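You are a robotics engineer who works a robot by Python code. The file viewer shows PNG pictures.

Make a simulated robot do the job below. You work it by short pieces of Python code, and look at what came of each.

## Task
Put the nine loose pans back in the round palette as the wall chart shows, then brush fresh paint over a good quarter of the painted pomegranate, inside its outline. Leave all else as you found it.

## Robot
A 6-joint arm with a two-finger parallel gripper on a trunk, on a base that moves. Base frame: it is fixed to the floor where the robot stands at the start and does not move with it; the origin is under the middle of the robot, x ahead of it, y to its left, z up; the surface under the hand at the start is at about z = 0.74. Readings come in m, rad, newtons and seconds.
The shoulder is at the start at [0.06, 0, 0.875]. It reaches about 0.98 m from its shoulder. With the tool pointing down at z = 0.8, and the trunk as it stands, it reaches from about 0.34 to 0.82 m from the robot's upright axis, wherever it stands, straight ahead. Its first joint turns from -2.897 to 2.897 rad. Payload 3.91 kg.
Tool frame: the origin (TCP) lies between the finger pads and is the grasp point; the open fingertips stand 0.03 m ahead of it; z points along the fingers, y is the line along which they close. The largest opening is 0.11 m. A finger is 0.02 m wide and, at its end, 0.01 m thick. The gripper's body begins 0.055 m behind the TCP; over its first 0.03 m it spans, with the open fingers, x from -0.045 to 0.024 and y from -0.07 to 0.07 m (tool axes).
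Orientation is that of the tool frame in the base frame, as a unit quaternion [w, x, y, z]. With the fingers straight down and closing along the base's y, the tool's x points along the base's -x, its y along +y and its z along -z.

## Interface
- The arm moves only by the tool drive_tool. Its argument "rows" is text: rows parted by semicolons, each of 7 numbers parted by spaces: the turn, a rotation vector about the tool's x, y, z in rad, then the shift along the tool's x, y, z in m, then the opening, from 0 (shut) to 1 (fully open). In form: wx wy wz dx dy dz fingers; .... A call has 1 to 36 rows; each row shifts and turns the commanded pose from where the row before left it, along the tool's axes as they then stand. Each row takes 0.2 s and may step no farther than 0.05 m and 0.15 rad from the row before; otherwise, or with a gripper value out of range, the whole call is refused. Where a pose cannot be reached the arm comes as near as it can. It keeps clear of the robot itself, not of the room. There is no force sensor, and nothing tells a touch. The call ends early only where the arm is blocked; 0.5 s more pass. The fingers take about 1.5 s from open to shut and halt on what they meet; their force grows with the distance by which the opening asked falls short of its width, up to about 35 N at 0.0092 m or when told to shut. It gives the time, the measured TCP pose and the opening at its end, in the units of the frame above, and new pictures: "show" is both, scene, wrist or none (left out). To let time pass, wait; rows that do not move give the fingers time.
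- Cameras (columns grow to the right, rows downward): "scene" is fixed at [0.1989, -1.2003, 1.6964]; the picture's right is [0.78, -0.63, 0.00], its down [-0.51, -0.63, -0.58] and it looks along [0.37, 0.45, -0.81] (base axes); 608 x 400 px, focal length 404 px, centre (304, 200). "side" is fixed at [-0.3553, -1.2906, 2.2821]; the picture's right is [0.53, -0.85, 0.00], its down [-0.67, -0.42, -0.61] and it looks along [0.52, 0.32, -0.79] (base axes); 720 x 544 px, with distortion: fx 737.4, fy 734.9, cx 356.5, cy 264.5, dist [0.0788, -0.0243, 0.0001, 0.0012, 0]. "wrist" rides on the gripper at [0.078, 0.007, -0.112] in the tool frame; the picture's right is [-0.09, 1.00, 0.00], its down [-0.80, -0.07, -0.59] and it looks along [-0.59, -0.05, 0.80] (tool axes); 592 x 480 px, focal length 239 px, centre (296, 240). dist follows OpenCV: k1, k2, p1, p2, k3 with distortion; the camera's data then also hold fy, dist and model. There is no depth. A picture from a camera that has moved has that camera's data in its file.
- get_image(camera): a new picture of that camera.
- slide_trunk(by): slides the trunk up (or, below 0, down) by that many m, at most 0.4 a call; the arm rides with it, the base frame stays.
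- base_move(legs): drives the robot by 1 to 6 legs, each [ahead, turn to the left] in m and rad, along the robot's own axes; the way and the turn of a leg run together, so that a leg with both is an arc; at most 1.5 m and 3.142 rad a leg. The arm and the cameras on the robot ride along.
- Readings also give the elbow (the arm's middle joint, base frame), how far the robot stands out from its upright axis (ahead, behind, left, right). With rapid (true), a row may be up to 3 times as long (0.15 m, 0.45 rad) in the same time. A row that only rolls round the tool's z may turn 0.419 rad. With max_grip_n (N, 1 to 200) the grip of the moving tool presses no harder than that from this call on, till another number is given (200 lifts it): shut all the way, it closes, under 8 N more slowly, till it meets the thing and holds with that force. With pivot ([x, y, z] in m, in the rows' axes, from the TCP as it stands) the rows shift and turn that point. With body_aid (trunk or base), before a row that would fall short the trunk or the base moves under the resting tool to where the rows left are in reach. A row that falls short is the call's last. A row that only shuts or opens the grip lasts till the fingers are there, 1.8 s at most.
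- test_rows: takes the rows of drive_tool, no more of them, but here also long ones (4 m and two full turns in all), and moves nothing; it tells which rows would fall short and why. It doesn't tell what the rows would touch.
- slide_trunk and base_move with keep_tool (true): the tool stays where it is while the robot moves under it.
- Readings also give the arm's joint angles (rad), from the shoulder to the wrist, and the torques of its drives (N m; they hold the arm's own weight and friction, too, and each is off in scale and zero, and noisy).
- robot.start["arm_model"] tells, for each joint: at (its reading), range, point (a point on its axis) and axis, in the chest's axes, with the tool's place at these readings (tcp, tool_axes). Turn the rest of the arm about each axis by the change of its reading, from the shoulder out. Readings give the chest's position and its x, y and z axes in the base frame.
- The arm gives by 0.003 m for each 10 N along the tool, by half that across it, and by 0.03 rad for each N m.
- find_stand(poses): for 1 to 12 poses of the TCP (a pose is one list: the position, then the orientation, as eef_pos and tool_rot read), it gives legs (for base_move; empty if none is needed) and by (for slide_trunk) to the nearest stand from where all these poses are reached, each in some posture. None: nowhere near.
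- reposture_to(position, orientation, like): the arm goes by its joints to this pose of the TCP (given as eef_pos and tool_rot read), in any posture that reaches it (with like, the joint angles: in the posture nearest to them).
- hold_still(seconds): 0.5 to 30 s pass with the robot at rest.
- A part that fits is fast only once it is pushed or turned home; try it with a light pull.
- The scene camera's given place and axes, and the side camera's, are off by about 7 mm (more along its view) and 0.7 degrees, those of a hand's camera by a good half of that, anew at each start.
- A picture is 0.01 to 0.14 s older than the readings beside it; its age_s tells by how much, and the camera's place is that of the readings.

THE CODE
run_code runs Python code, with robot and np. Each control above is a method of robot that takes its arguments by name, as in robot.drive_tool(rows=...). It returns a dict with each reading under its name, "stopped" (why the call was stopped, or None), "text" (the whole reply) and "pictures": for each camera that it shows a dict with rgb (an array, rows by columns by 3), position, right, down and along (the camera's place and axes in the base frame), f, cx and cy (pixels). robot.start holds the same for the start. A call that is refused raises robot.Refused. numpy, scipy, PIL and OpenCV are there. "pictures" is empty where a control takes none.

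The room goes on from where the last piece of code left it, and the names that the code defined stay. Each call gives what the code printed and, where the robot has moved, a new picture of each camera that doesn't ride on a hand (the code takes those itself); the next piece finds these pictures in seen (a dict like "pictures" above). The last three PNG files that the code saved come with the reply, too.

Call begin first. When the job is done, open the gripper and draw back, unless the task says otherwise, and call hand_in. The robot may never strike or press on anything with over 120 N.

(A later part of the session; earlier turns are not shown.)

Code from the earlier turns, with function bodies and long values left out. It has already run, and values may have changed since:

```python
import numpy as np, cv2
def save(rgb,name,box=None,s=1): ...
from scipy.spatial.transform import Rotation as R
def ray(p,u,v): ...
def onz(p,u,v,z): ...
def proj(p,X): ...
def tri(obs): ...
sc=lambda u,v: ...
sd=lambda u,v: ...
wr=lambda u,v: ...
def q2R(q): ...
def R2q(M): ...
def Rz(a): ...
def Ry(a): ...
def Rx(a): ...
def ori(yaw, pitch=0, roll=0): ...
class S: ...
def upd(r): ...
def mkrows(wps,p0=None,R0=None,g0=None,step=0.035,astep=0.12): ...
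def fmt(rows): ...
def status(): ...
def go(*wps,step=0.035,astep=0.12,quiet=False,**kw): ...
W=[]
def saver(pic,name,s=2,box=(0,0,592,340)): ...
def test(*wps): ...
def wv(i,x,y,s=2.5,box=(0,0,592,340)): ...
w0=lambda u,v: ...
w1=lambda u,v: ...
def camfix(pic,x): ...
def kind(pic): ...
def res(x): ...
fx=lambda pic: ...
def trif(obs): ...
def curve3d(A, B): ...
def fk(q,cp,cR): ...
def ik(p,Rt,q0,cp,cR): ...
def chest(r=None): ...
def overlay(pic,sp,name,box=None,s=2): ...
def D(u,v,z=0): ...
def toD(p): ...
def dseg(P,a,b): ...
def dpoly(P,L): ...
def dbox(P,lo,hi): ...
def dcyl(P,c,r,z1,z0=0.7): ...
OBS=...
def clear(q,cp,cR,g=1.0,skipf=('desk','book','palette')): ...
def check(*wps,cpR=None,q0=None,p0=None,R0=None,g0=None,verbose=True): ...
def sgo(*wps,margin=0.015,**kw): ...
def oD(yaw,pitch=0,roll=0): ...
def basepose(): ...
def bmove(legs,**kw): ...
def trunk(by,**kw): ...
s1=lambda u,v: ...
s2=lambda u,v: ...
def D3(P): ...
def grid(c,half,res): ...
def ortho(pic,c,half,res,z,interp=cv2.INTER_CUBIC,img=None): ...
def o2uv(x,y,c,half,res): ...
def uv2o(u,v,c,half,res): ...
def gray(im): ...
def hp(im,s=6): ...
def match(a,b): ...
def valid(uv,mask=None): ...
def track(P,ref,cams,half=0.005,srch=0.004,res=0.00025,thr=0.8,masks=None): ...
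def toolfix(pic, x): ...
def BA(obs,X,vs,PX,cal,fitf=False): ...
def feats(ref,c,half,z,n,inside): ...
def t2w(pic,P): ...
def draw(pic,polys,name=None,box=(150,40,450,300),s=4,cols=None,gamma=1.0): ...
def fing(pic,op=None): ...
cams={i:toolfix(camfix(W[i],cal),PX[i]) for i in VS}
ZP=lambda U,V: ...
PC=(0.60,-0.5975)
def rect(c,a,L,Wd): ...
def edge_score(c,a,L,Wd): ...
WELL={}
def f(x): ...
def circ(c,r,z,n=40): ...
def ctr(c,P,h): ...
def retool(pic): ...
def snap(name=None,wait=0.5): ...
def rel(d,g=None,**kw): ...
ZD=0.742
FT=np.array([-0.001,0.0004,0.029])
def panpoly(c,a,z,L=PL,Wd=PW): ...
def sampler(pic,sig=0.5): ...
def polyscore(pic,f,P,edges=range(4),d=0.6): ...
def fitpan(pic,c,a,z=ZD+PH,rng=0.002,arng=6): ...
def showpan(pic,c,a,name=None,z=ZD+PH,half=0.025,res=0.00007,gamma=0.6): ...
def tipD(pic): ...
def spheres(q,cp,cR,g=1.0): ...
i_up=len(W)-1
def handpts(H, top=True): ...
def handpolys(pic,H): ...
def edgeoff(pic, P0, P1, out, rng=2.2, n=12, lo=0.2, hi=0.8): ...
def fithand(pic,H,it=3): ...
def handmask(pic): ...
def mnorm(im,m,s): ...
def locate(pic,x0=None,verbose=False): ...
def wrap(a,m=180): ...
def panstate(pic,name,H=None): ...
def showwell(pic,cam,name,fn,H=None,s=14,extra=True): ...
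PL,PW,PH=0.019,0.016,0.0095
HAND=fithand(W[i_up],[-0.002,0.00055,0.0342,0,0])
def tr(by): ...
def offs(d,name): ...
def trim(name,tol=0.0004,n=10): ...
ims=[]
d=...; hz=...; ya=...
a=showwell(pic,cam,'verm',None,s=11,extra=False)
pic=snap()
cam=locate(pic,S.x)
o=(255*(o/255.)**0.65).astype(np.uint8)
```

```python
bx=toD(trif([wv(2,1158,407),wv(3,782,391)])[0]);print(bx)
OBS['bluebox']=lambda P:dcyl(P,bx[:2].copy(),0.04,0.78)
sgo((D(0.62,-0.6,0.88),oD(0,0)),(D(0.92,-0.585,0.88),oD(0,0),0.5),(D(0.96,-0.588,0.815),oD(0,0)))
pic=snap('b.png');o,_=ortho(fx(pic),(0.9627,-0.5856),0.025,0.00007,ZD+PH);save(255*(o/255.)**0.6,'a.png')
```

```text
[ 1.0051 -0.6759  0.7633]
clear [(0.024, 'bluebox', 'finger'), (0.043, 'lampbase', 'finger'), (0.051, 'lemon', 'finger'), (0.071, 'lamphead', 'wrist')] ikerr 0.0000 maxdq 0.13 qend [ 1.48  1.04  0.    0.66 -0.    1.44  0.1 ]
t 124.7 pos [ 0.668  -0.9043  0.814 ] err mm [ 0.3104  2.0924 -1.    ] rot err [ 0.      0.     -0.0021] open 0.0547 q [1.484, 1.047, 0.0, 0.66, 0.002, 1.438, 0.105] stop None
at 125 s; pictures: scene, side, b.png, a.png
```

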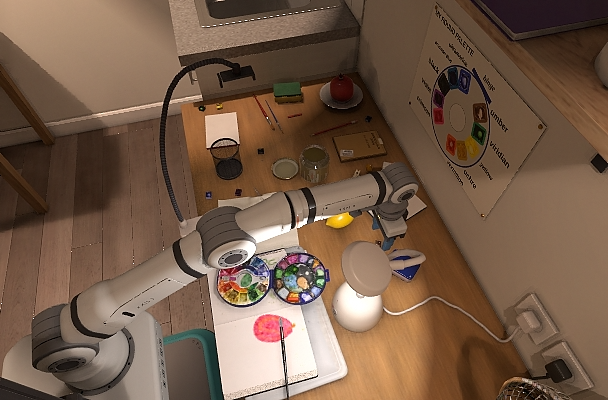

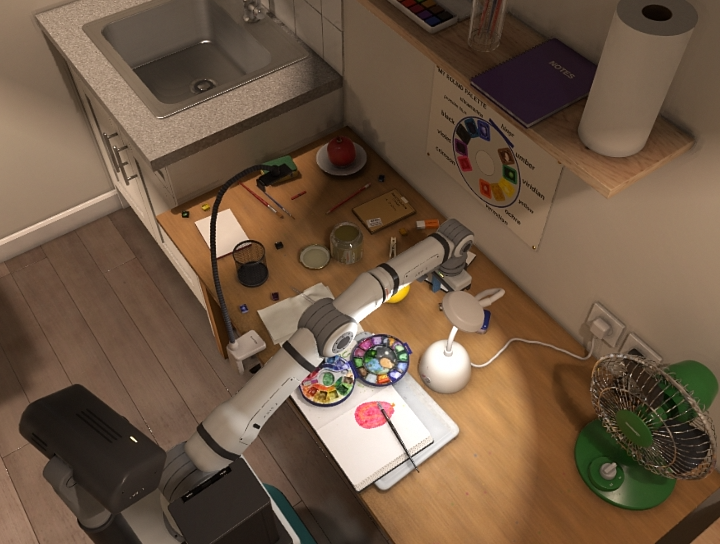

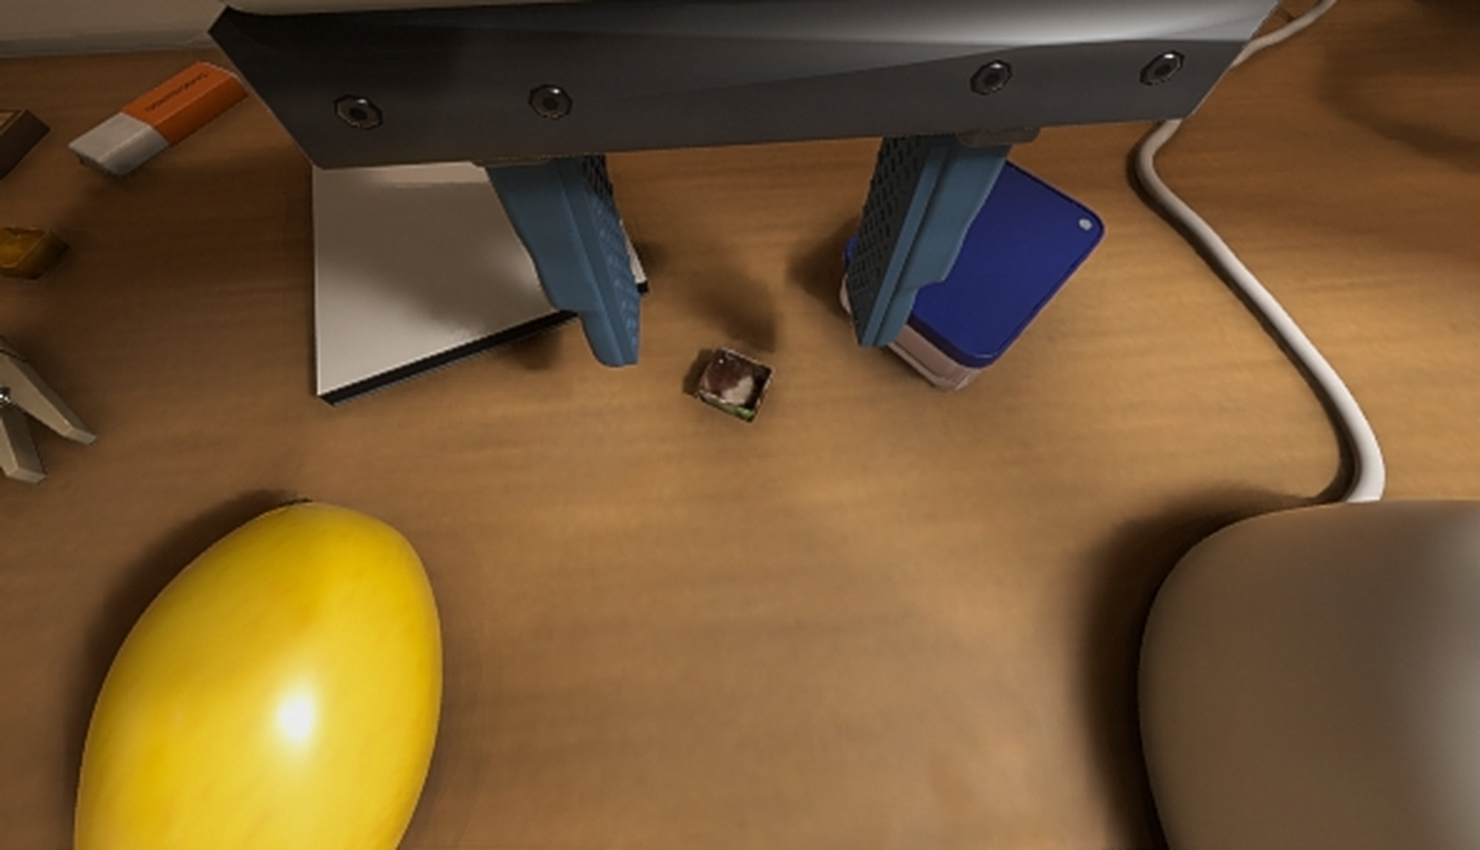

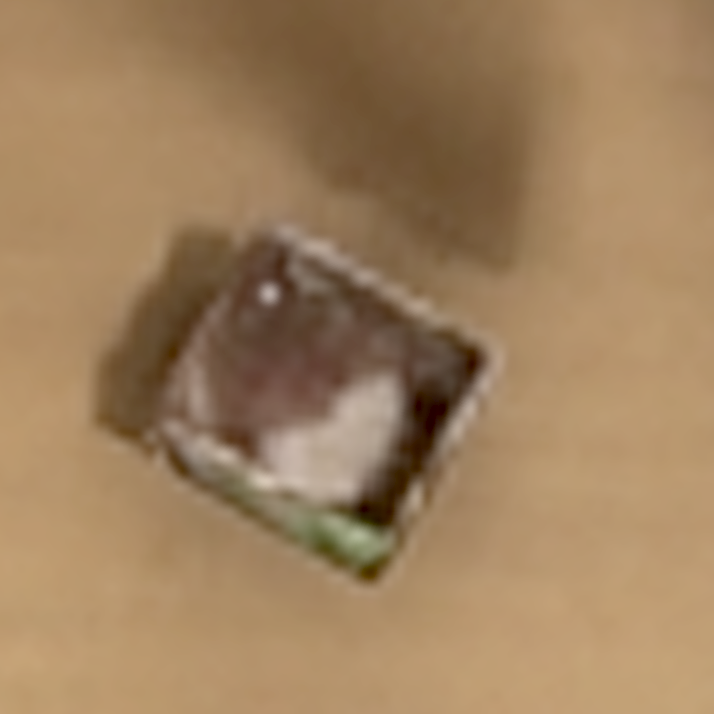

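```python
def fromcorners(q,c,half=0.025,res=0.00007):
    P=np.array([o2uv(x,y,c,half,res) for x,y in q]);e1=(P[1]-P[0]+P[2]-P[3])/2;e2=(P[2]-P[1]+P[3]-P[0])/2
    if np.linalg.norm(e2)>np.linalg.norm(e1): e1,e2=e2,e1
    a=np.degrees(np.arctan2(e1[1],e1[0]));b=np.degrees(np.arctan2(e2[1],e2[0]))+90;a=wrap(a+wrap(b-a)/2)
    print('size',np.linalg.norm(e1),np.linalg.norm(e2),'centre',P.mean(0),'angle',a);return P.mean(0),a
def tcp_for_tip(tipd,Rt): return D(*tipd)-Rt@FT
def hover(pc,yaw,pitch=0,roll=0,h=0.02,margin=0.008,g=0.33,via=()):
    Rt=oD(yaw,pitch,roll);sgo(*via,(tcp_for_tip((pc[0],pc[1],ZD+h),Rt),Rt,g),margin=margin,step=0.025)
    pic=snap();print('tip',tipD(pic),'minus pan mm',(tipD(pic)[:2]-pc)*1000);return pic
pc,pa=fromcorners([(270,218),(507,352),(395,550),(155,418)],(0.9627,-0.5856))
pic=hover(pc,pa,via=[(D(0.96,-0.588,0.815),oD(pa),0.33)])
showpan(pic,pc,pa,'a.png');saver(pic,'b.png',2.5)
```

```text
size 0.019115415899215962 0.016036456123470638 centre [ 0.9608 -0.5838] angle 60.57767015611728
clear [(0.028, 'bluebox', 'finger'), (0.049, 'lemon', 'finger'), (0.062, 'lampbase', 'cam'), (0.063, 'lampneck', 'cam')] ikerr 0.0001 maxdq 0.21 qend [ 1.48  1.05  0.    0.7  -0.    1.38 -0.95]
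t 126.8 pos [ 0.6712 -0.9012  0.7909] err mm [ 1.7438  2.5535 -0.1   ] rot err [ 0.0031  0.0032 -0.0027] open 0.0362 q [1.477, 1.059, 0.0, 0.698, 0.002, 1.388, -0.949] stop None
tip [ 0.9622 -0.5814  0.7616] minus pan mm [1.4313 2.471 ]
at 127 s; pictures: scene, side, a.png, b.png
```

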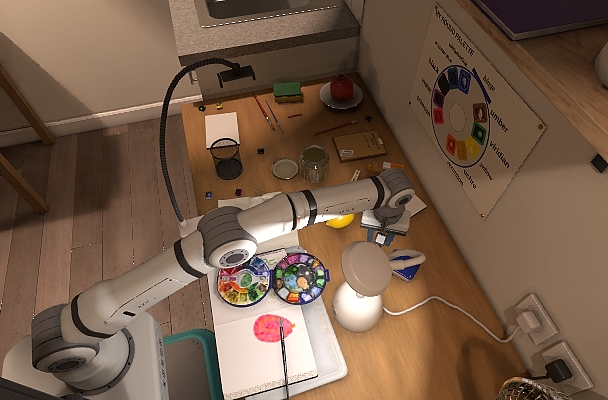

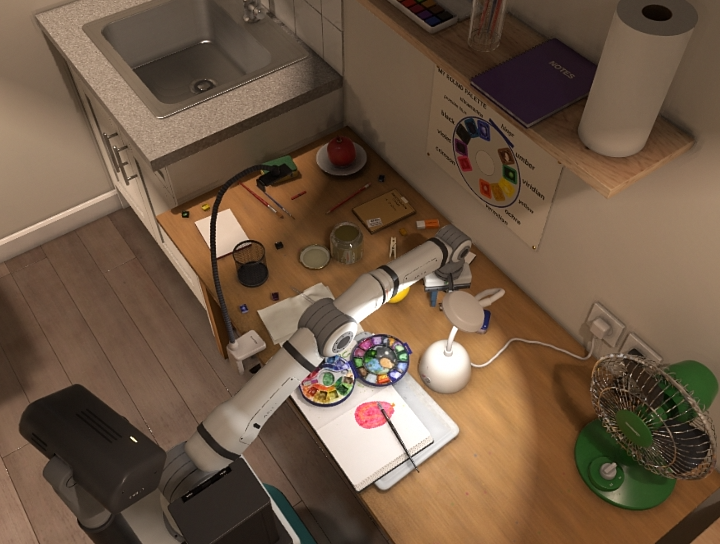

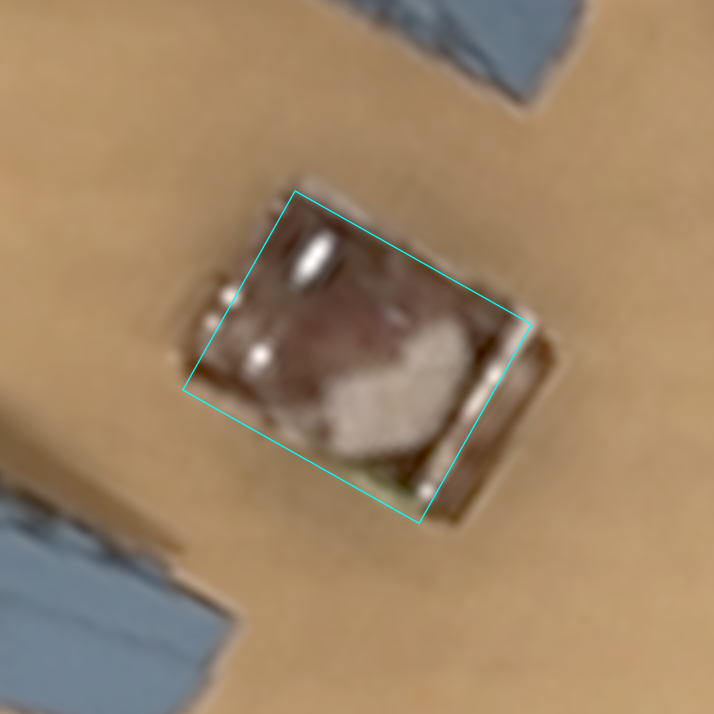

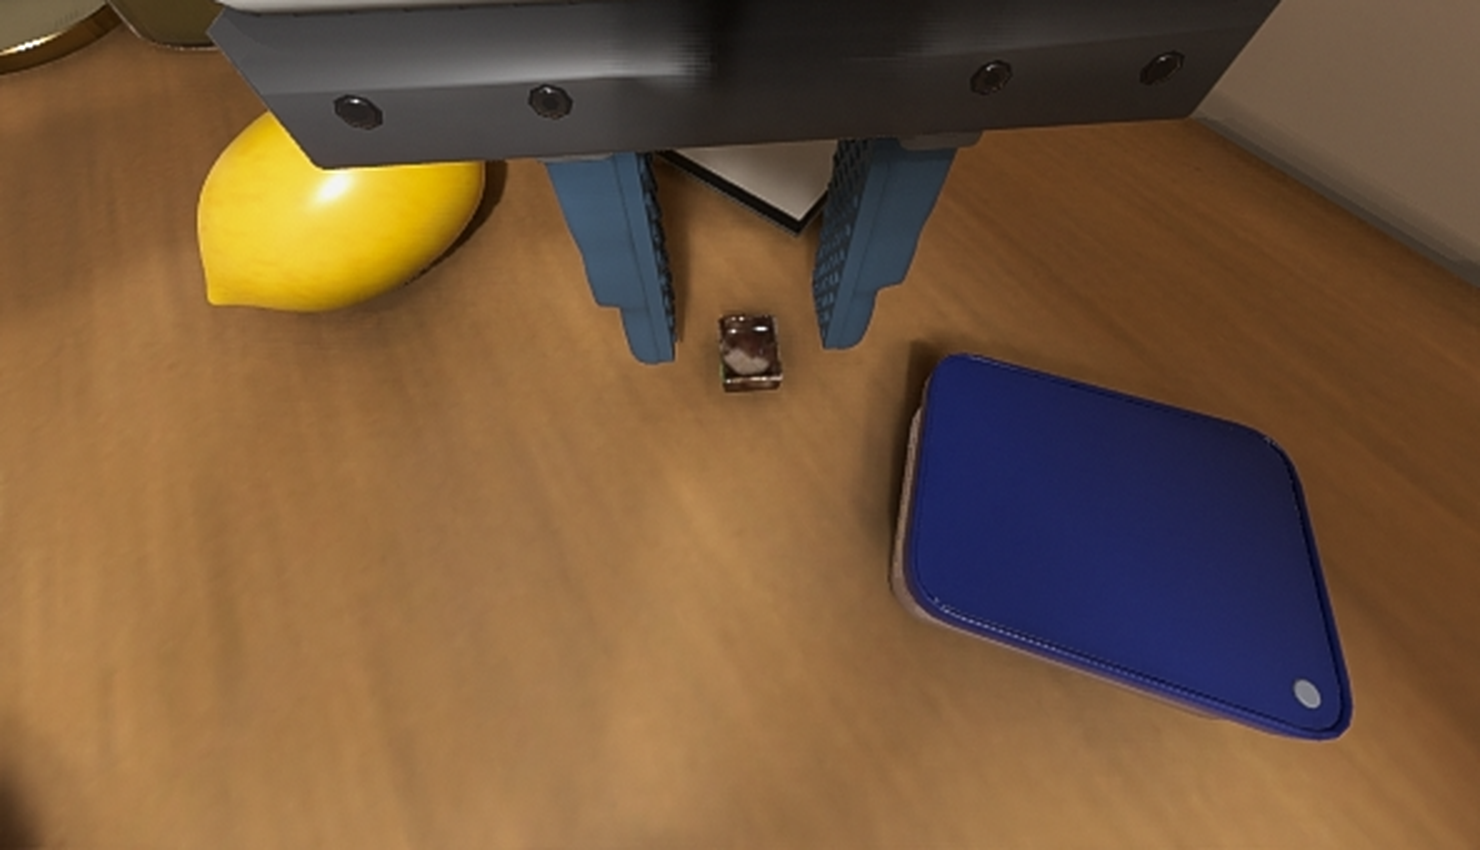

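```python
def grasp(pic,pc,htip=0.005,margin=0.004,lift=0.03,up=None):
    global HAND
    t=tipD(pic);tz_cmd=(S.p+S.R@FT)[2]+0.0008;tz=np.mean([t[2],(S.mp+S.mR@FT)[2]+0.0009,tz_cmd])
    dv=D(pc[0]-t[0],pc[1]-t[1],0)
    sgo((S.p+dv,S.R),(S.p+dv+[0,0,ZD+htip-tz],S.R),margin=margin,step=0.008,quiet=True)
    p1=snap();z=[tipD(p1)[2],(S.mp+S.mR@FT)[2]+0.0009];tq=S.last['joint torques']
    go((S.p,S.R,0.0),max_grip_n=14,quiet=True);p2=snap();z+=[tipD(p2)[2],(S.p+S.R@FT)[2]+0.0008]
    print('tip z over desk mm',(np.array(z)-ZD)*1000,'opening',S.last['opening'],tq,S.last['joint torques'])
    Rt=p2['tR'];hz=np.mean(z)-ZD
    Hb=FT+Rt.T@np.array([0,0,-hz]);dn=Rt.T@np.array([0,0,-1.]);pitch=np.degrees(np.arctan2(dn[0],dn[2]))
    rel(np.array((0,0,lift)) if up is None else up,step=0.01);p3=snap();print('opening',S.last['opening'],'pitch',pitch)
    HAND=fithand(p3,[Hb[0],0.00055,Hb[2],0,pitch],5);print('HAND',HAND)
    BX=(262,178,322,243)
    save(np.hstack([draw(fx(p1),[],box=BX,s=9,gamma=0.6),draw(fx(p2),[],box=BX,s=9,gamma=0.6),draw(fx(p3),handpolys(p3,HAND),box=BX,s=9,gamma=0.6,cols=[(0,255,0),(0,255,255)])]),'a.png')
    S.hp=p3;return p3
p3=grasp(pic,pc+[0.0006,0])
```

```text
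clear [(0.025, 'bluebox', 'finger'), (0.047, 'lampbase', 'cam'), (0.049, 'lemon', 'finger'), (0.061, 'lampneck', 'cam')] ikerr 0.0000 maxdq 0.03 qend [ 1.48  1.06  0.    0.74 -0.    1.35 -0.96]
tip z over desk mm [3.4623 5.3015 3.7785 5.8285] opening 0.0159 [-0.3, -30.32, -0.18, -8.21, 0.05, -0.01, 0.03] [0.07, -30.12, -0.21, -8.36, -0.07, 0.0, 0.04]
opening 0.0159 pitch 0.0035113346505700888
edges px far/near -0.69 -0.69
HAND [-0.0012  0.0006  0.0336  0.      0.0035]
at 132 s; pictures: scene, side, a.png
```

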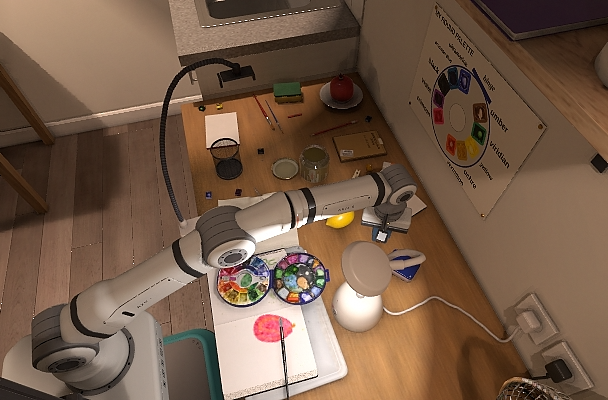

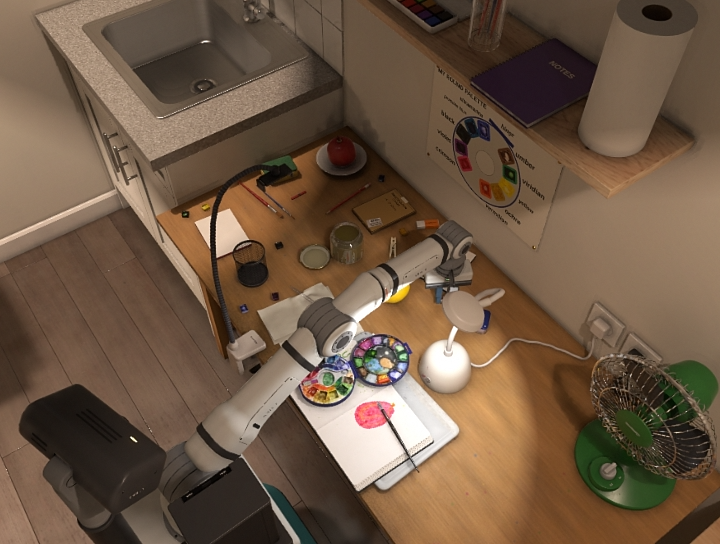

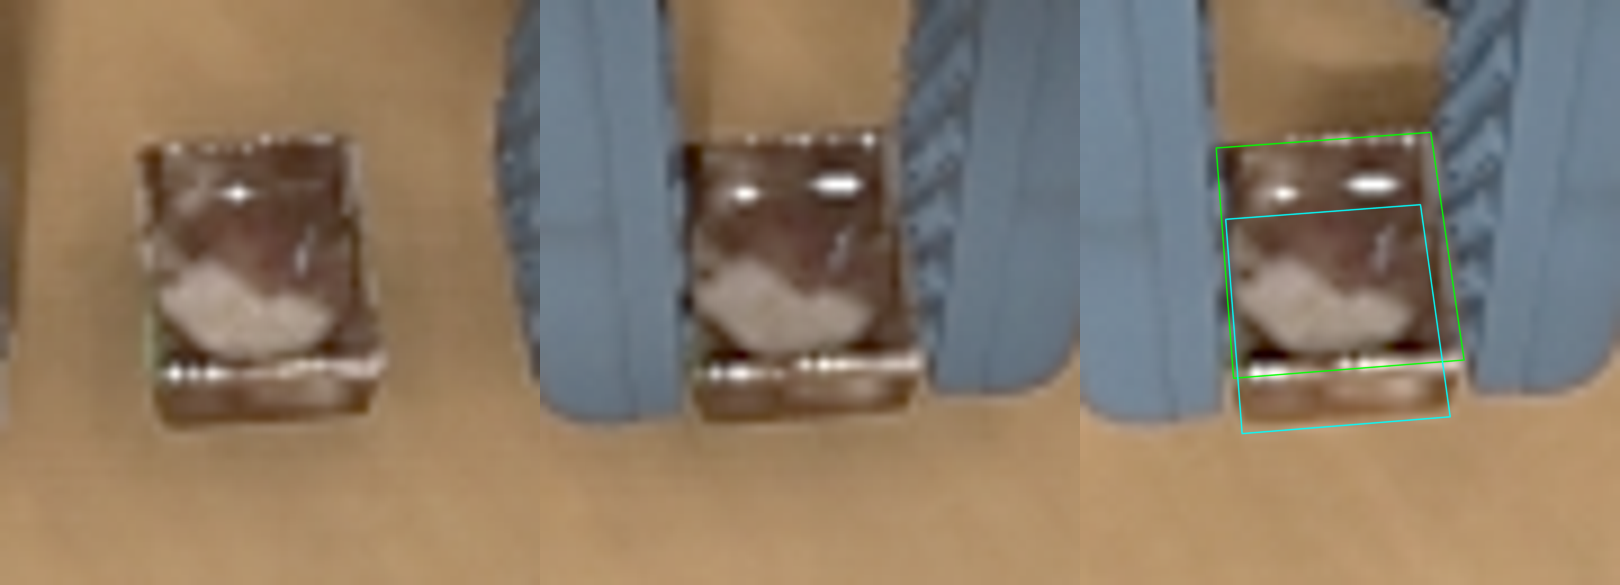

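```python
TAPER=0.0008;HAND=fithand(p3,HAND,5);print(HAND)
def wellpose(name,yaw,h):
    c,a=WELL[name];Rt=oD(yaw)@(Rz(HAND[3])@Ry(HAND[4])).T
    return D(c[0],c[1],ZP(*c)+h)-Rt@HAND[:3],Rt
def insert(name,yaw,via=(),tol=0.00045):
    p_,Rt=wellpose(name,yaw,0.008)
    sgo(*via,(p_+[0,0,0.04],Rt),(p_,Rt),margin=0.005,quiet=True)
    S.x=None;pic=snap();d,hz,ya,cam=panstate(pic,name)
    go((S.p-D(d[0],d[1],hz-0.0028),Rz(-ya)@S.R),quiet=True)
    pic,d,hz,ya,cam=trim(name,tol);t0=np.array(S.last['joint torques']);ims=[showwell(pic,cam,name,None,s=9)]
    if np.abs(offs(d,name)).max()>0.0008: save(ims[0],'b.png');print('not centred');return
    S.dz=0
    tipz=lambda cam:min(toD(cam['tp']+cam['tR']@(FT+[sx*.009,0,0]))[2] for sx in(-1,1))-ZP(*WELL[name][0])
    by=-(hz+0.0012);tr(by);S.dz+=by;pic=snap();d,hz,ya,cam=panstate(pic,name);print(np.array(S.last['joint torques'])-t0);ims.append(showwell(pic,cam,name,None,s=9))
    if hz<-0.0006:
        by=-(tipz(cam)-0.001)
        if by<-0.0005: tr(by);S.dz+=by;pic=snap();d,hz,ya,cam=panstate(pic,name);print(np.array(S.last['joint torques'])-t0);ims.append(showwell(pic,cam,name,None,s=9))
    save(np.hstack(ims),'b.png')
def release(name,fn='c.png'):
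    go((S.p,S.R,0.22),quiet=True);upd(robot.hold_still(seconds=0.5))
    tr(0.875-S.last['chest position'][2] if getattr(S,'home',True) and 0<0.875-S.last['chest position'][2]<0.03 else -S.dz)
    rel((0,0,0.025),step=0.01);go((S.p,S.R,1.0),quiet=True);pic=snap();cam=locate(pic,S.x)
    o,_=ortho(cam,PC,0.07,0.0002,ZP);save((255*(o/255.)**0.65).astype(np.uint8),fn,s=1.5)
insert('umber',WELL['umber'][1],via=[(D(0.95,-0.585,0.87),S.R),(D(0.72,-0.6,0.88),oD(20))])
```

```text
edges px far/near -0.42 -0.42
[-0.0009  0.0006  0.0336  0.      0.0035]
clear [(0.05, 'bluebox', 'finger'), (0.063, 'lampneck', 'cam'), (0.065, 'lampbase', 'finger'), (0.068, 'lamphead', 'wrist')] ikerr 0.0000 maxdq 0.19 qend [ 1.5   0.19  0.    2.14 -0.    0.81  0.9 ]
umber off mm long -2.73 cross 1.67 | bottom above top 7.14 | tip above top 11.72 | yaw 0.13 tilt -0.0 0.1
umber off mm long 0.56 cross 0.02 | bottom above top 3.00 | tip above top 7.57 | yaw 0.13 tilt -0.0 0.1
umber off mm long 0.55 cross 0.06 | bottom above top 3.01 | tip above top 7.59 | yaw 0.14 tilt -0.0 0.1
umber off mm long -0.28 cross -0.46 | bottom above top 2.84 | tip above top 7.42 | yaw 0.14 tilt -0.0 0.1
umber off mm long -0.24 cross -0.44 | bottom above top 0.68 | tip above top 5.27 | yaw 0.13 tilt 0.1 0.1
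[-0.2   1.47 -0.08  0.63 -0.05  0.02  0.  ]
at 141 s; pictures: scene, side, b.png
```

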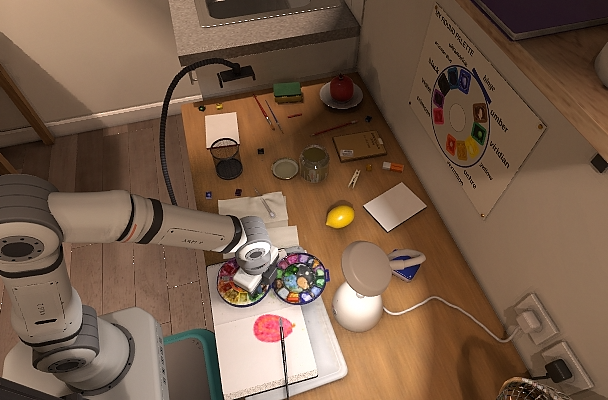

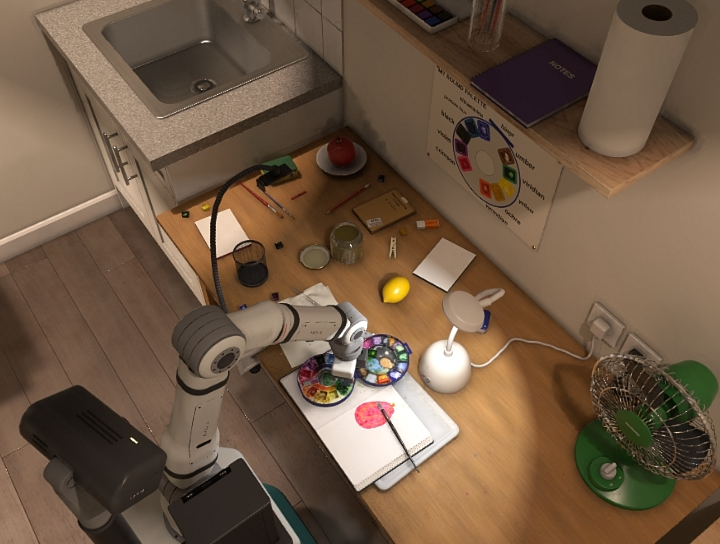

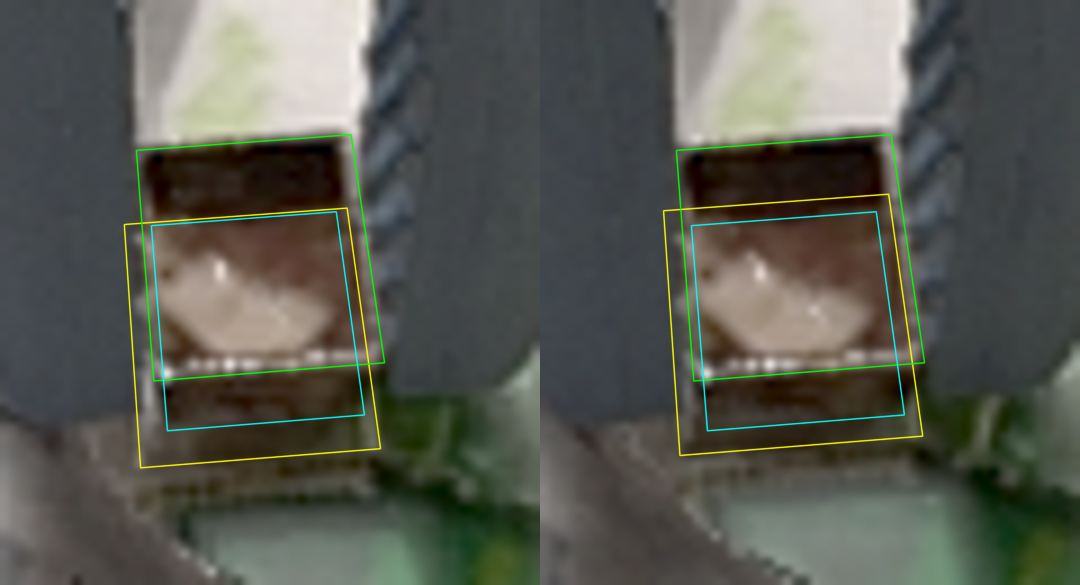

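```python
tr(-S.dz)
HAND[2]+=0.0007;HAND[1]=0.00045;HAND=fithand(p3,HAND,5);print(HAND)
def wristnudge(dv):
    wc=S.p-S.R[:,2]*0.205;r=S.R[:,2]*0.239;w=np.cross(r,dv)/(r@r);Rr=R.from_rotvec(w).as_matrix()
    go((wc+Rr@(S.p-wc),Rr@S.R),quiet=True)
def trim(name,tol=0.00025,n=14):
    pic=snap();d,hz,ya,cam=panstate(pic,name)
    for k in range(n):
        if np.abs(offs(d,name)).max()<tol*(1+0.03*k) and abs(ya)<0.6: break
        if np.linalg.norm(d)>0.0013 or abs(ya)>=0.6: go((S.p-D(d[0],d[1],0),Rz(-ya if abs(ya)>0.5 else 0)@S.R),quiet=True)
        else: wristnudge(-0.7*D(d[0],d[1],0))
        pic=snap();d,hz,ya,cam=panstate(pic,name)
    return pic,d,hz,ya,cam
def lower(name,tol=0.00025):
    pic,d,hz,ya,cam=trim(name,tol);t0=np.array(S.last['joint torques']);ims=[showwell(pic,cam,name,None,s=9)];S.dz=0;ok=False
    if np.abs(offs(d,name)).max()>0.0006: save(ims[0],'b.png');print('not centred');return False
    tipz=lambda cam:min(toD(cam['tp']+cam['tR']@(FT+[sx*.009,0,0]))[2] for sx in(-1,1))-ZP(*WELL[name][0])
    by=-(hz+0.0015);tr(by);S.dz+=by;pic=snap();d,hz,ya,cam=panstate(pic,name);dt=np.array(S.last['joint torques'])-t0;print(dt);ims.append(showwell(pic,cam,name,None,s=9))
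    if hz<-0.0007:
        by=-(tipz(cam)-0.001)
        if by<-0.0005: tr(by);S.dz+=by;pic=snap();d,hz,ya,cam=panstate(pic,name);dt=np.array(S.last['joint torques'])-t0;print(dt);ims.append(showwell(pic,cam,name,None,s=9))
        ok=tipz(cam)<0.002 and dt[1]<1.0
    S.hz=hz;save(np.hstack(ims),'b.png');print('in' if ok else 'NOT IN');return ok
def insert(name,yaw,via=(),tol=0.00025):
    p_,Rt=wellpose(name,yaw,0.009)
    sgo(*via,(p_+[0,0,0.04],Rt),(p_,Rt),margin=0.005,quiet=True)
    S.x=None;pic=snap();d,hz,ya,cam=panstate(pic,name)
    go((S.p-D(d[0],d[1],hz-0.0032),Rz(-ya)@S.R),quiet=True)
    return lower(name,tol)
ok=lower('umber')
```

```text
edges px far/near -0.34 -0.36
[-0.0013  0.0004  0.0343  0.      0.0035]
umber off mm long 0.19 cross -0.55 | bottom above top 2.45 | tip above top 7.73 | yaw 0.14 tilt -0.0 0.1
umber off mm long 0.18 cross -0.54 | bottom above top 2.49 | tip above top 7.77 | yaw 0.14 tilt -0.0 0.1
umber off mm long -0.27 cross 0.34 | bottom above top 2.33 | tip above top 7.61 | yaw 0.14 tilt -0.0 0.1
umber off mm long -0.26 cross 0.31 | bottom above top 2.32 | tip above top 7.60 | yaw 0.14 tilt -0.0 0.1
umber off mm long 0.26 cross -0.57 | bottom above top 2.17 | tip above top 7.45 | yaw 0.14 tilt -0.0 0.1
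umber off mm long -0.20 cross 0.33 | bottom above top 2.01 | tip above top 7.29 | yaw 0.14 tilt -0.0 0.1
umber off mm long 0.36 cross -0.57 | bottom above top 1.83 | tip above top 7.11 | yaw 0.14 tilt -0.0 0.1
umber off mm long -0.10 cross 0.32 | bottom above top 2.71 | tip above top 7.99 | yaw 0.14 tilt -0.0 0.1
umber off mm long 0.46 cross -0.59 | bottom above top 2.56 | tip above top 7.83 | yaw 0.14 tilt -0.0 0.1
umber off mm long -0.03 cross 0.31 | bottom above top 2.41 | tip above top 7.66 | yaw 0.13 tilt 0.1 0.6
umber off mm long 0.07 cross 0.35 | bottom above top -0.01 | tip above top 5.24 | yaw 0.14 tilt 0.2 0.5
[-0.16  1.03  0.41  0.93  0.11 -0.01 -0.01]
NOT IN
at 152 s; pictures: scene, side, b.png
```

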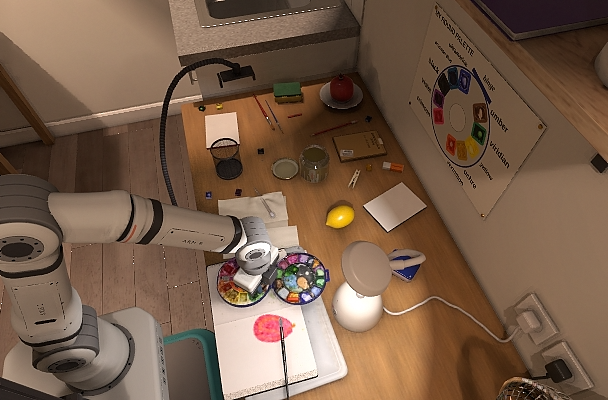

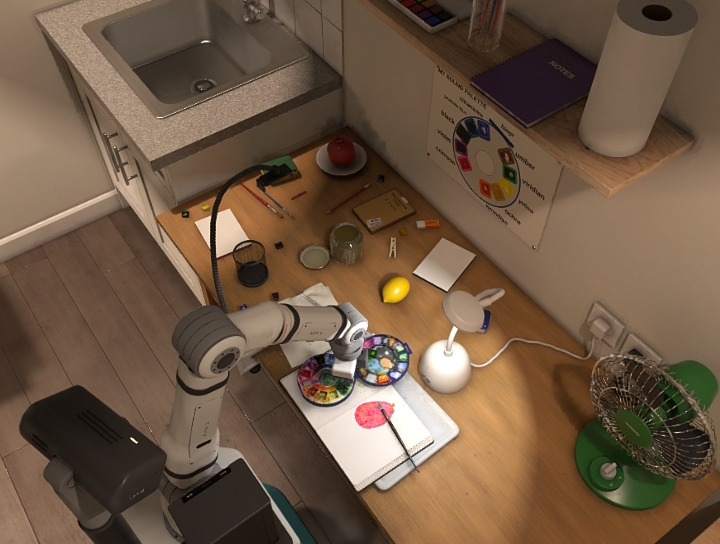

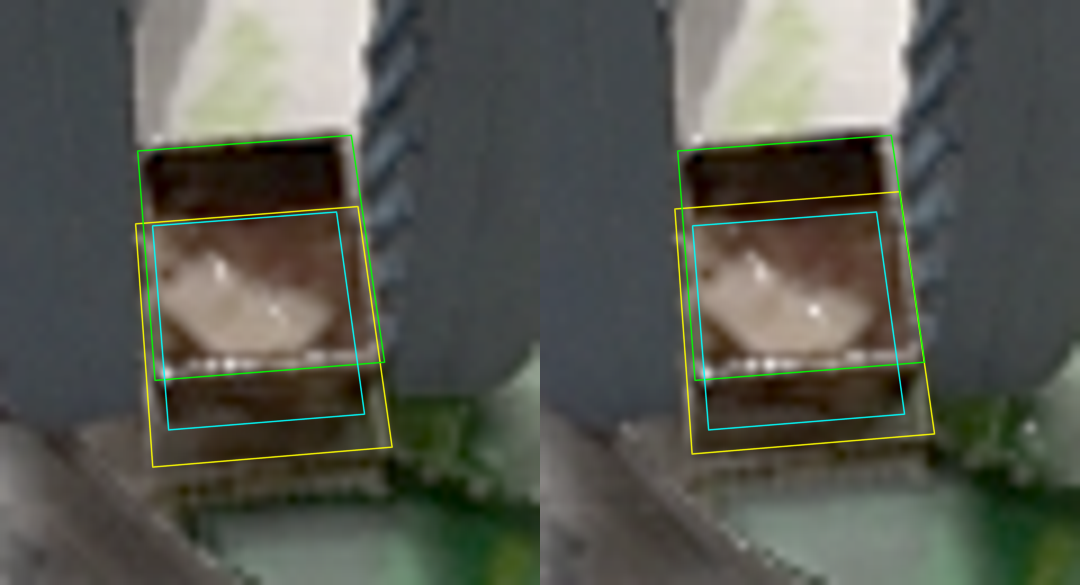

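```python
tr(-S.dz)
ims=[];c,a=WELL['umber'];cc=(0.648,-0.622)
camN=locate(W[-1],S.x)
for i in [8,9,10,11,12,13]:
    o,_=ortho(cams[i],cc,0.028,0.0001,ZP);o=(255*(o/255.)**0.6).astype(np.uint8)
    polys=[rect(c,a,0.0208,0.0177)]+[np.array([toD(x)[:2] for x in t2w(camN,[(-.011,s*.008,.029),(.009,s*.008,.029),(.009,s*.018,.029),(-.011,s*.018,.029)])]) for s in(1,-1)]
    for q in polys: cv2.polylines(o,[np.round((uv2o(q[:,0],q[:,1],cc,0.028,0.0001).T-.5)*16).astype(np.int32)],True,(0,255,255),1,cv2.LINE_AA,4)
    ims.append(o);print(i,toD(cams[i]['position']))
save(np.vstack([np.hstack(ims[:3]),np.hstack(ims[3:])]),'a.png')
saver(W[-1],'b.png',5,(180,110,420,280))
```

```text
8 [ 0.5932 -0.5904  0.9447]
9 [ 0.5648 -0.6217  0.9382]
10 [ 0.6123 -0.6455  0.9382]
11 [ 0.5432 -0.6103  0.9692]
12 [ 0.5899 -0.5613  0.9393]
13 [ 0.6206 -0.5578  0.9491]
at 153 s; pictures: scene, side, a.png, b.png
```

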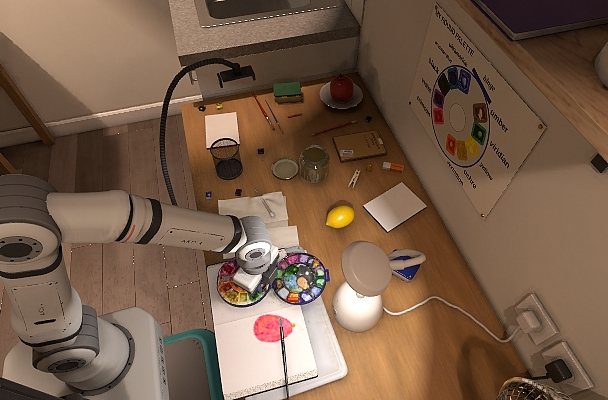

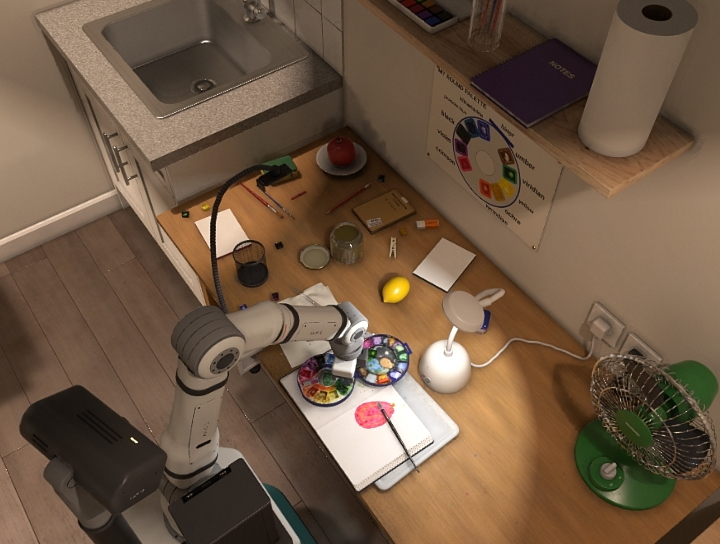

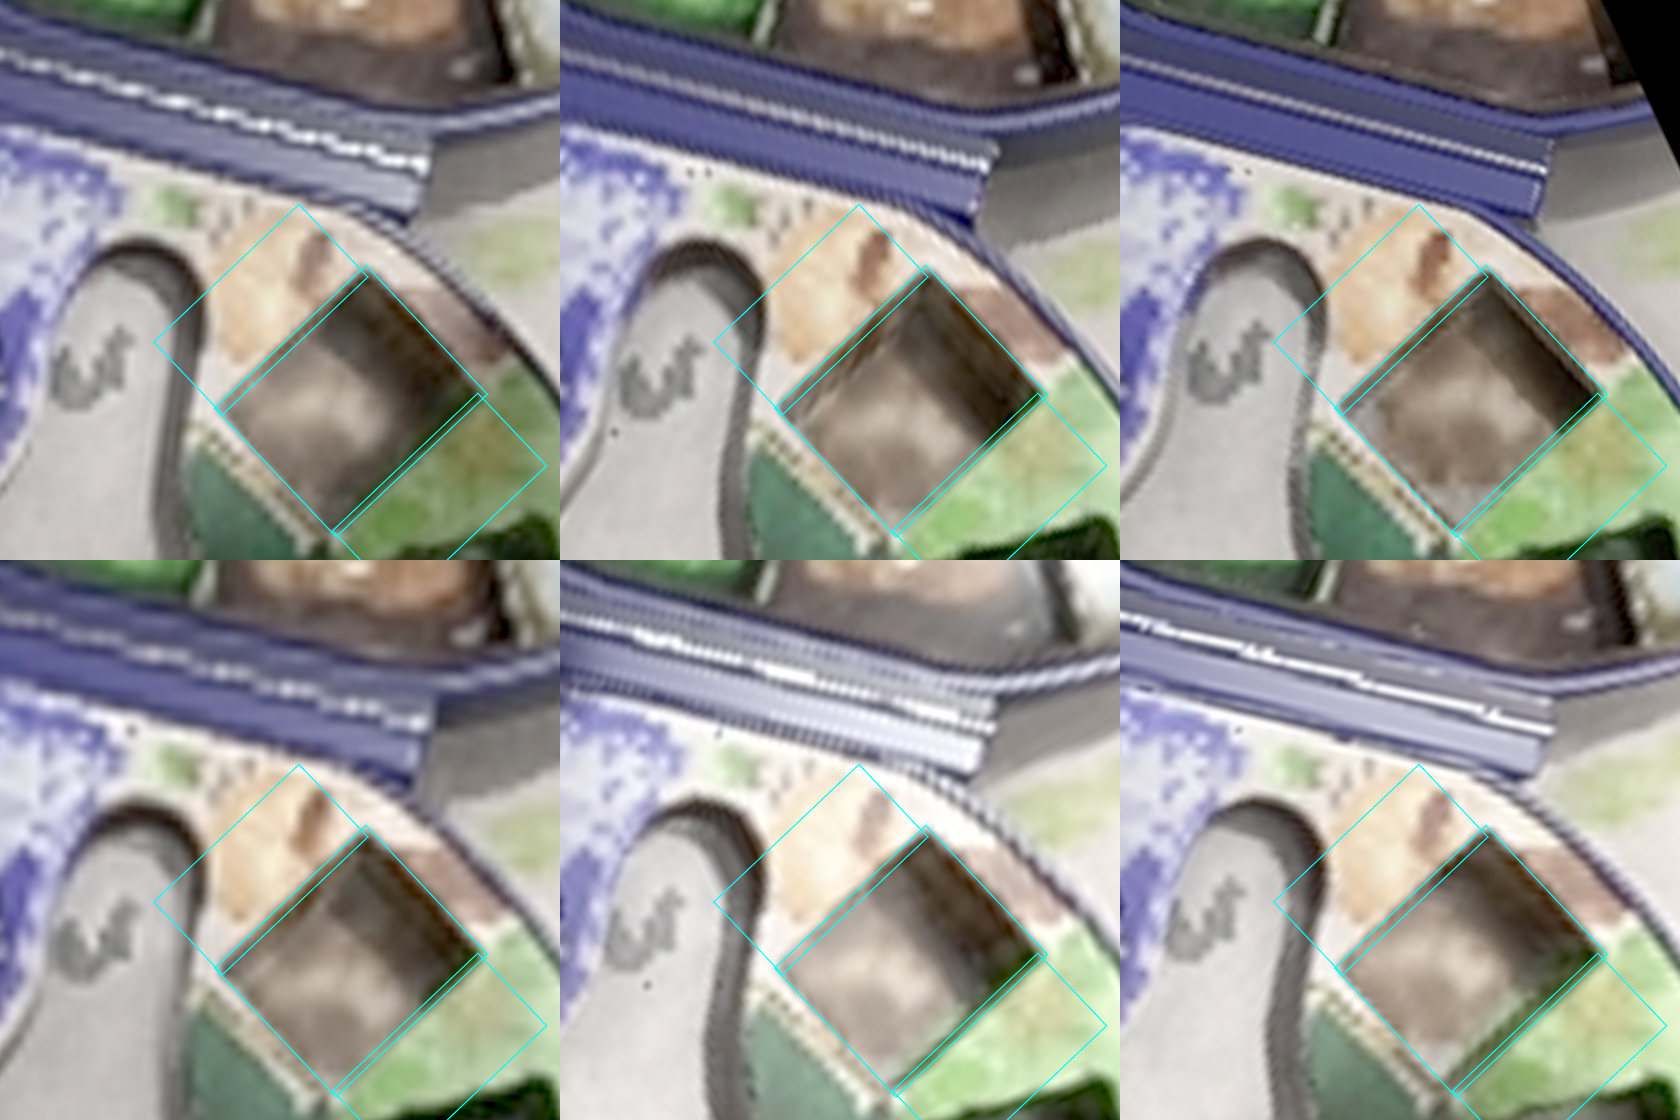

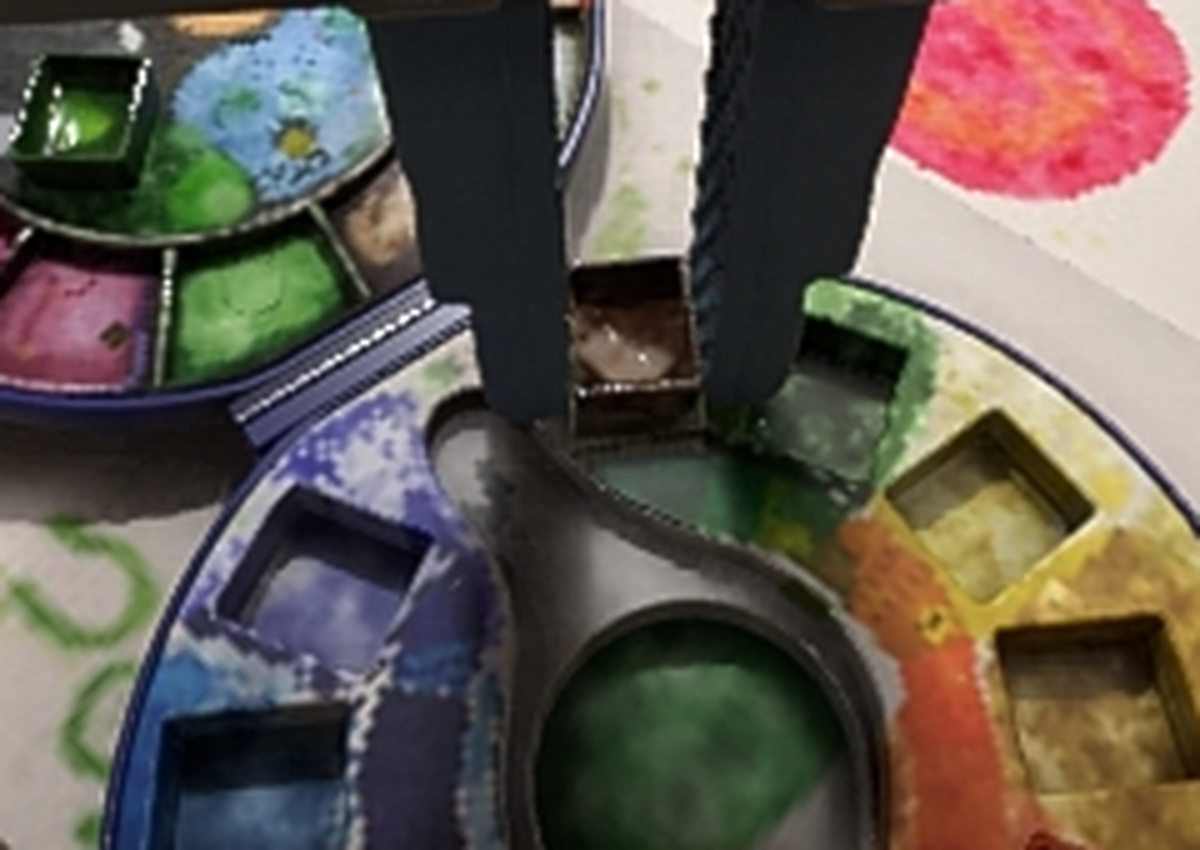

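```python
def shiftwell(name,dl,dc):
    c,a=WELL[name];e=np.array([np.cos(np.radians(a)),np.sin(np.radians(a))]);WELL[name]=(c+e*dl/1000+np.array([-e[1],e[0]])*dc/1000,a)
WELL0=dict(WELL)
shiftwell('umber',-0.5,0)
ok=lower('umber')
```

```text
umber off mm long 0.59 cross 0.33 | bottom above top 2.55 | tip above top 7.79 | yaw 0.14 tilt 0.1 0.6
umber off mm long 0.57 cross 0.32 | bottom above top 2.53 | tip above top 7.78 | yaw 0.14 tilt 0.1 0.6
umber off mm long -0.28 cross -0.18 | bottom above top 2.39 | tip above top 7.63 | yaw 0.14 tilt 0.1 0.6
umber off mm long -0.26 cross -0.19 | bottom above top 2.36 | tip above top 7.61 | yaw 0.14 tilt 0.1 0.6
umber off mm long 0.02 cross 0.69 | bottom above top -0.08 | tip above top 5.17 | yaw 0.14 tilt 0.3 0.6
[ 0.26  1.31  0.07  0.81 -0.01  0.12  0.02]
NOT IN
at 157 s; pictures: scene, side, b.png
```

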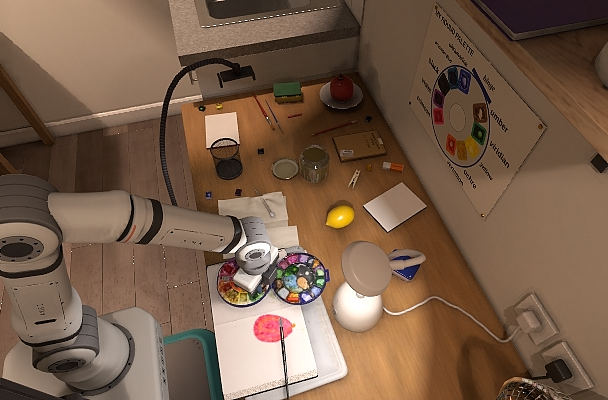

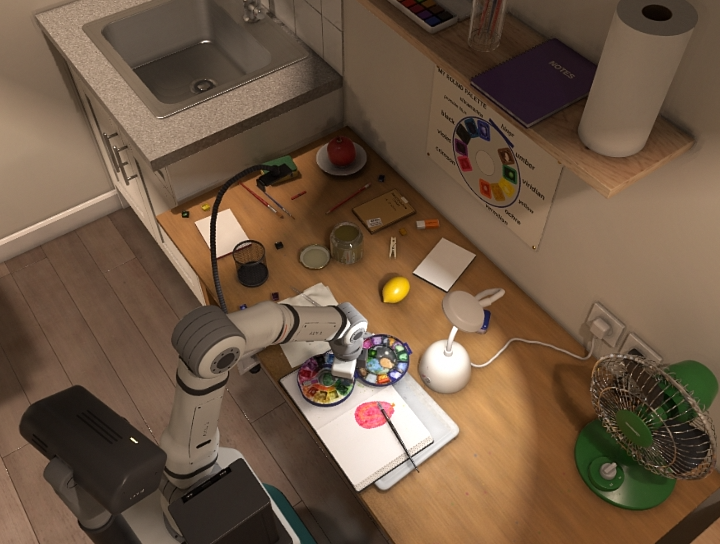

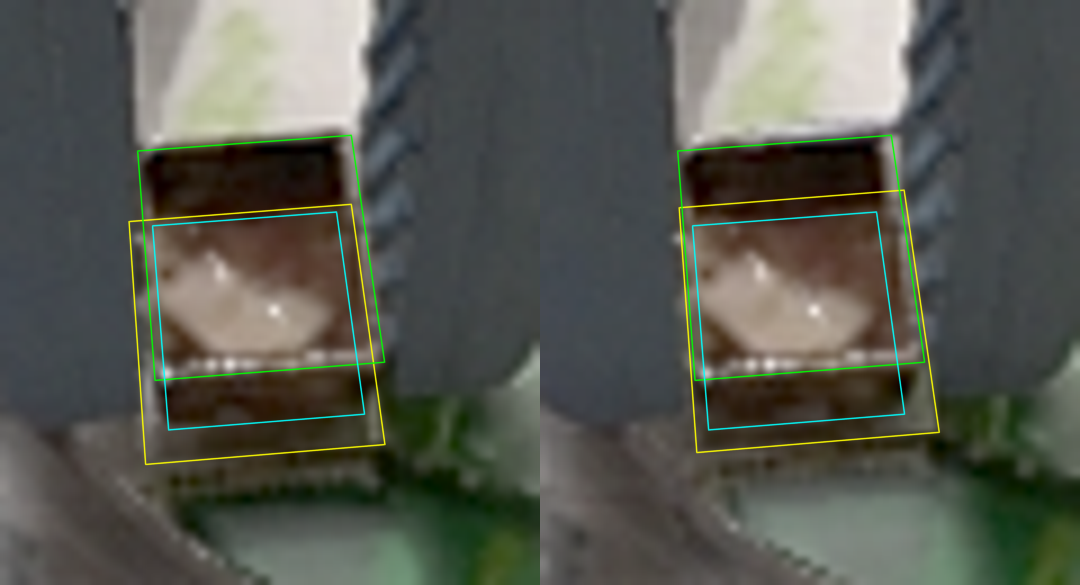

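```python
def ease(name,dl,dc):
    a=WELL[name][1];e=np.array([np.cos(np.radians(a)),np.sin(np.radians(a))]);dv=e*dl/1000+np.array([-e[1],e[0]])*dc/1000
    go((S.p+D(*dv,0),S.R),quiet=True);pic=snap();d,hz,ya,cam=panstate(pic,name);print('   ',S.last['joint angles'],S.last['joint torques'],pic['x'][:3]*1000);return pic,d,hz,ya,cam
for k in range(3):
    pic,d,hz,ya,cam=ease('umber',-0.1,-0.4)
    if hz<-0.0007 or offs(d,'umber')[1]<0.0001: break
showwell(pic,cam,'umber','b.png')
```

```text
umber off mm long 0.03 cross 0.66 | bottom above top -0.08 | tip above top 5.17 | yaw 0.14 tilt 0.3 0.6
    [1.506, 0.201, 0.0, 2.147, 0.012, 0.789, 0.885] [0.39, -12.65, 0.02, -6.58, -0.11, 0.02, 0.09] [0.3027 0.4275 0.6166]
umber off mm long -0.04 cross 0.35 | bottom above top -1.54 | tip above top 3.69 | yaw 0.12 tilt 0.1 0.6
    [1.506, 0.202, 0.0, 2.147, 0.012, 0.789, 0.885] [0.35, -14.29, 0.28, -7.03, 0.04, 0.07, 0.09] [ 0.9018  0.3112 -0.4406]
at 159 s; pictures: scene, side, b.png
```

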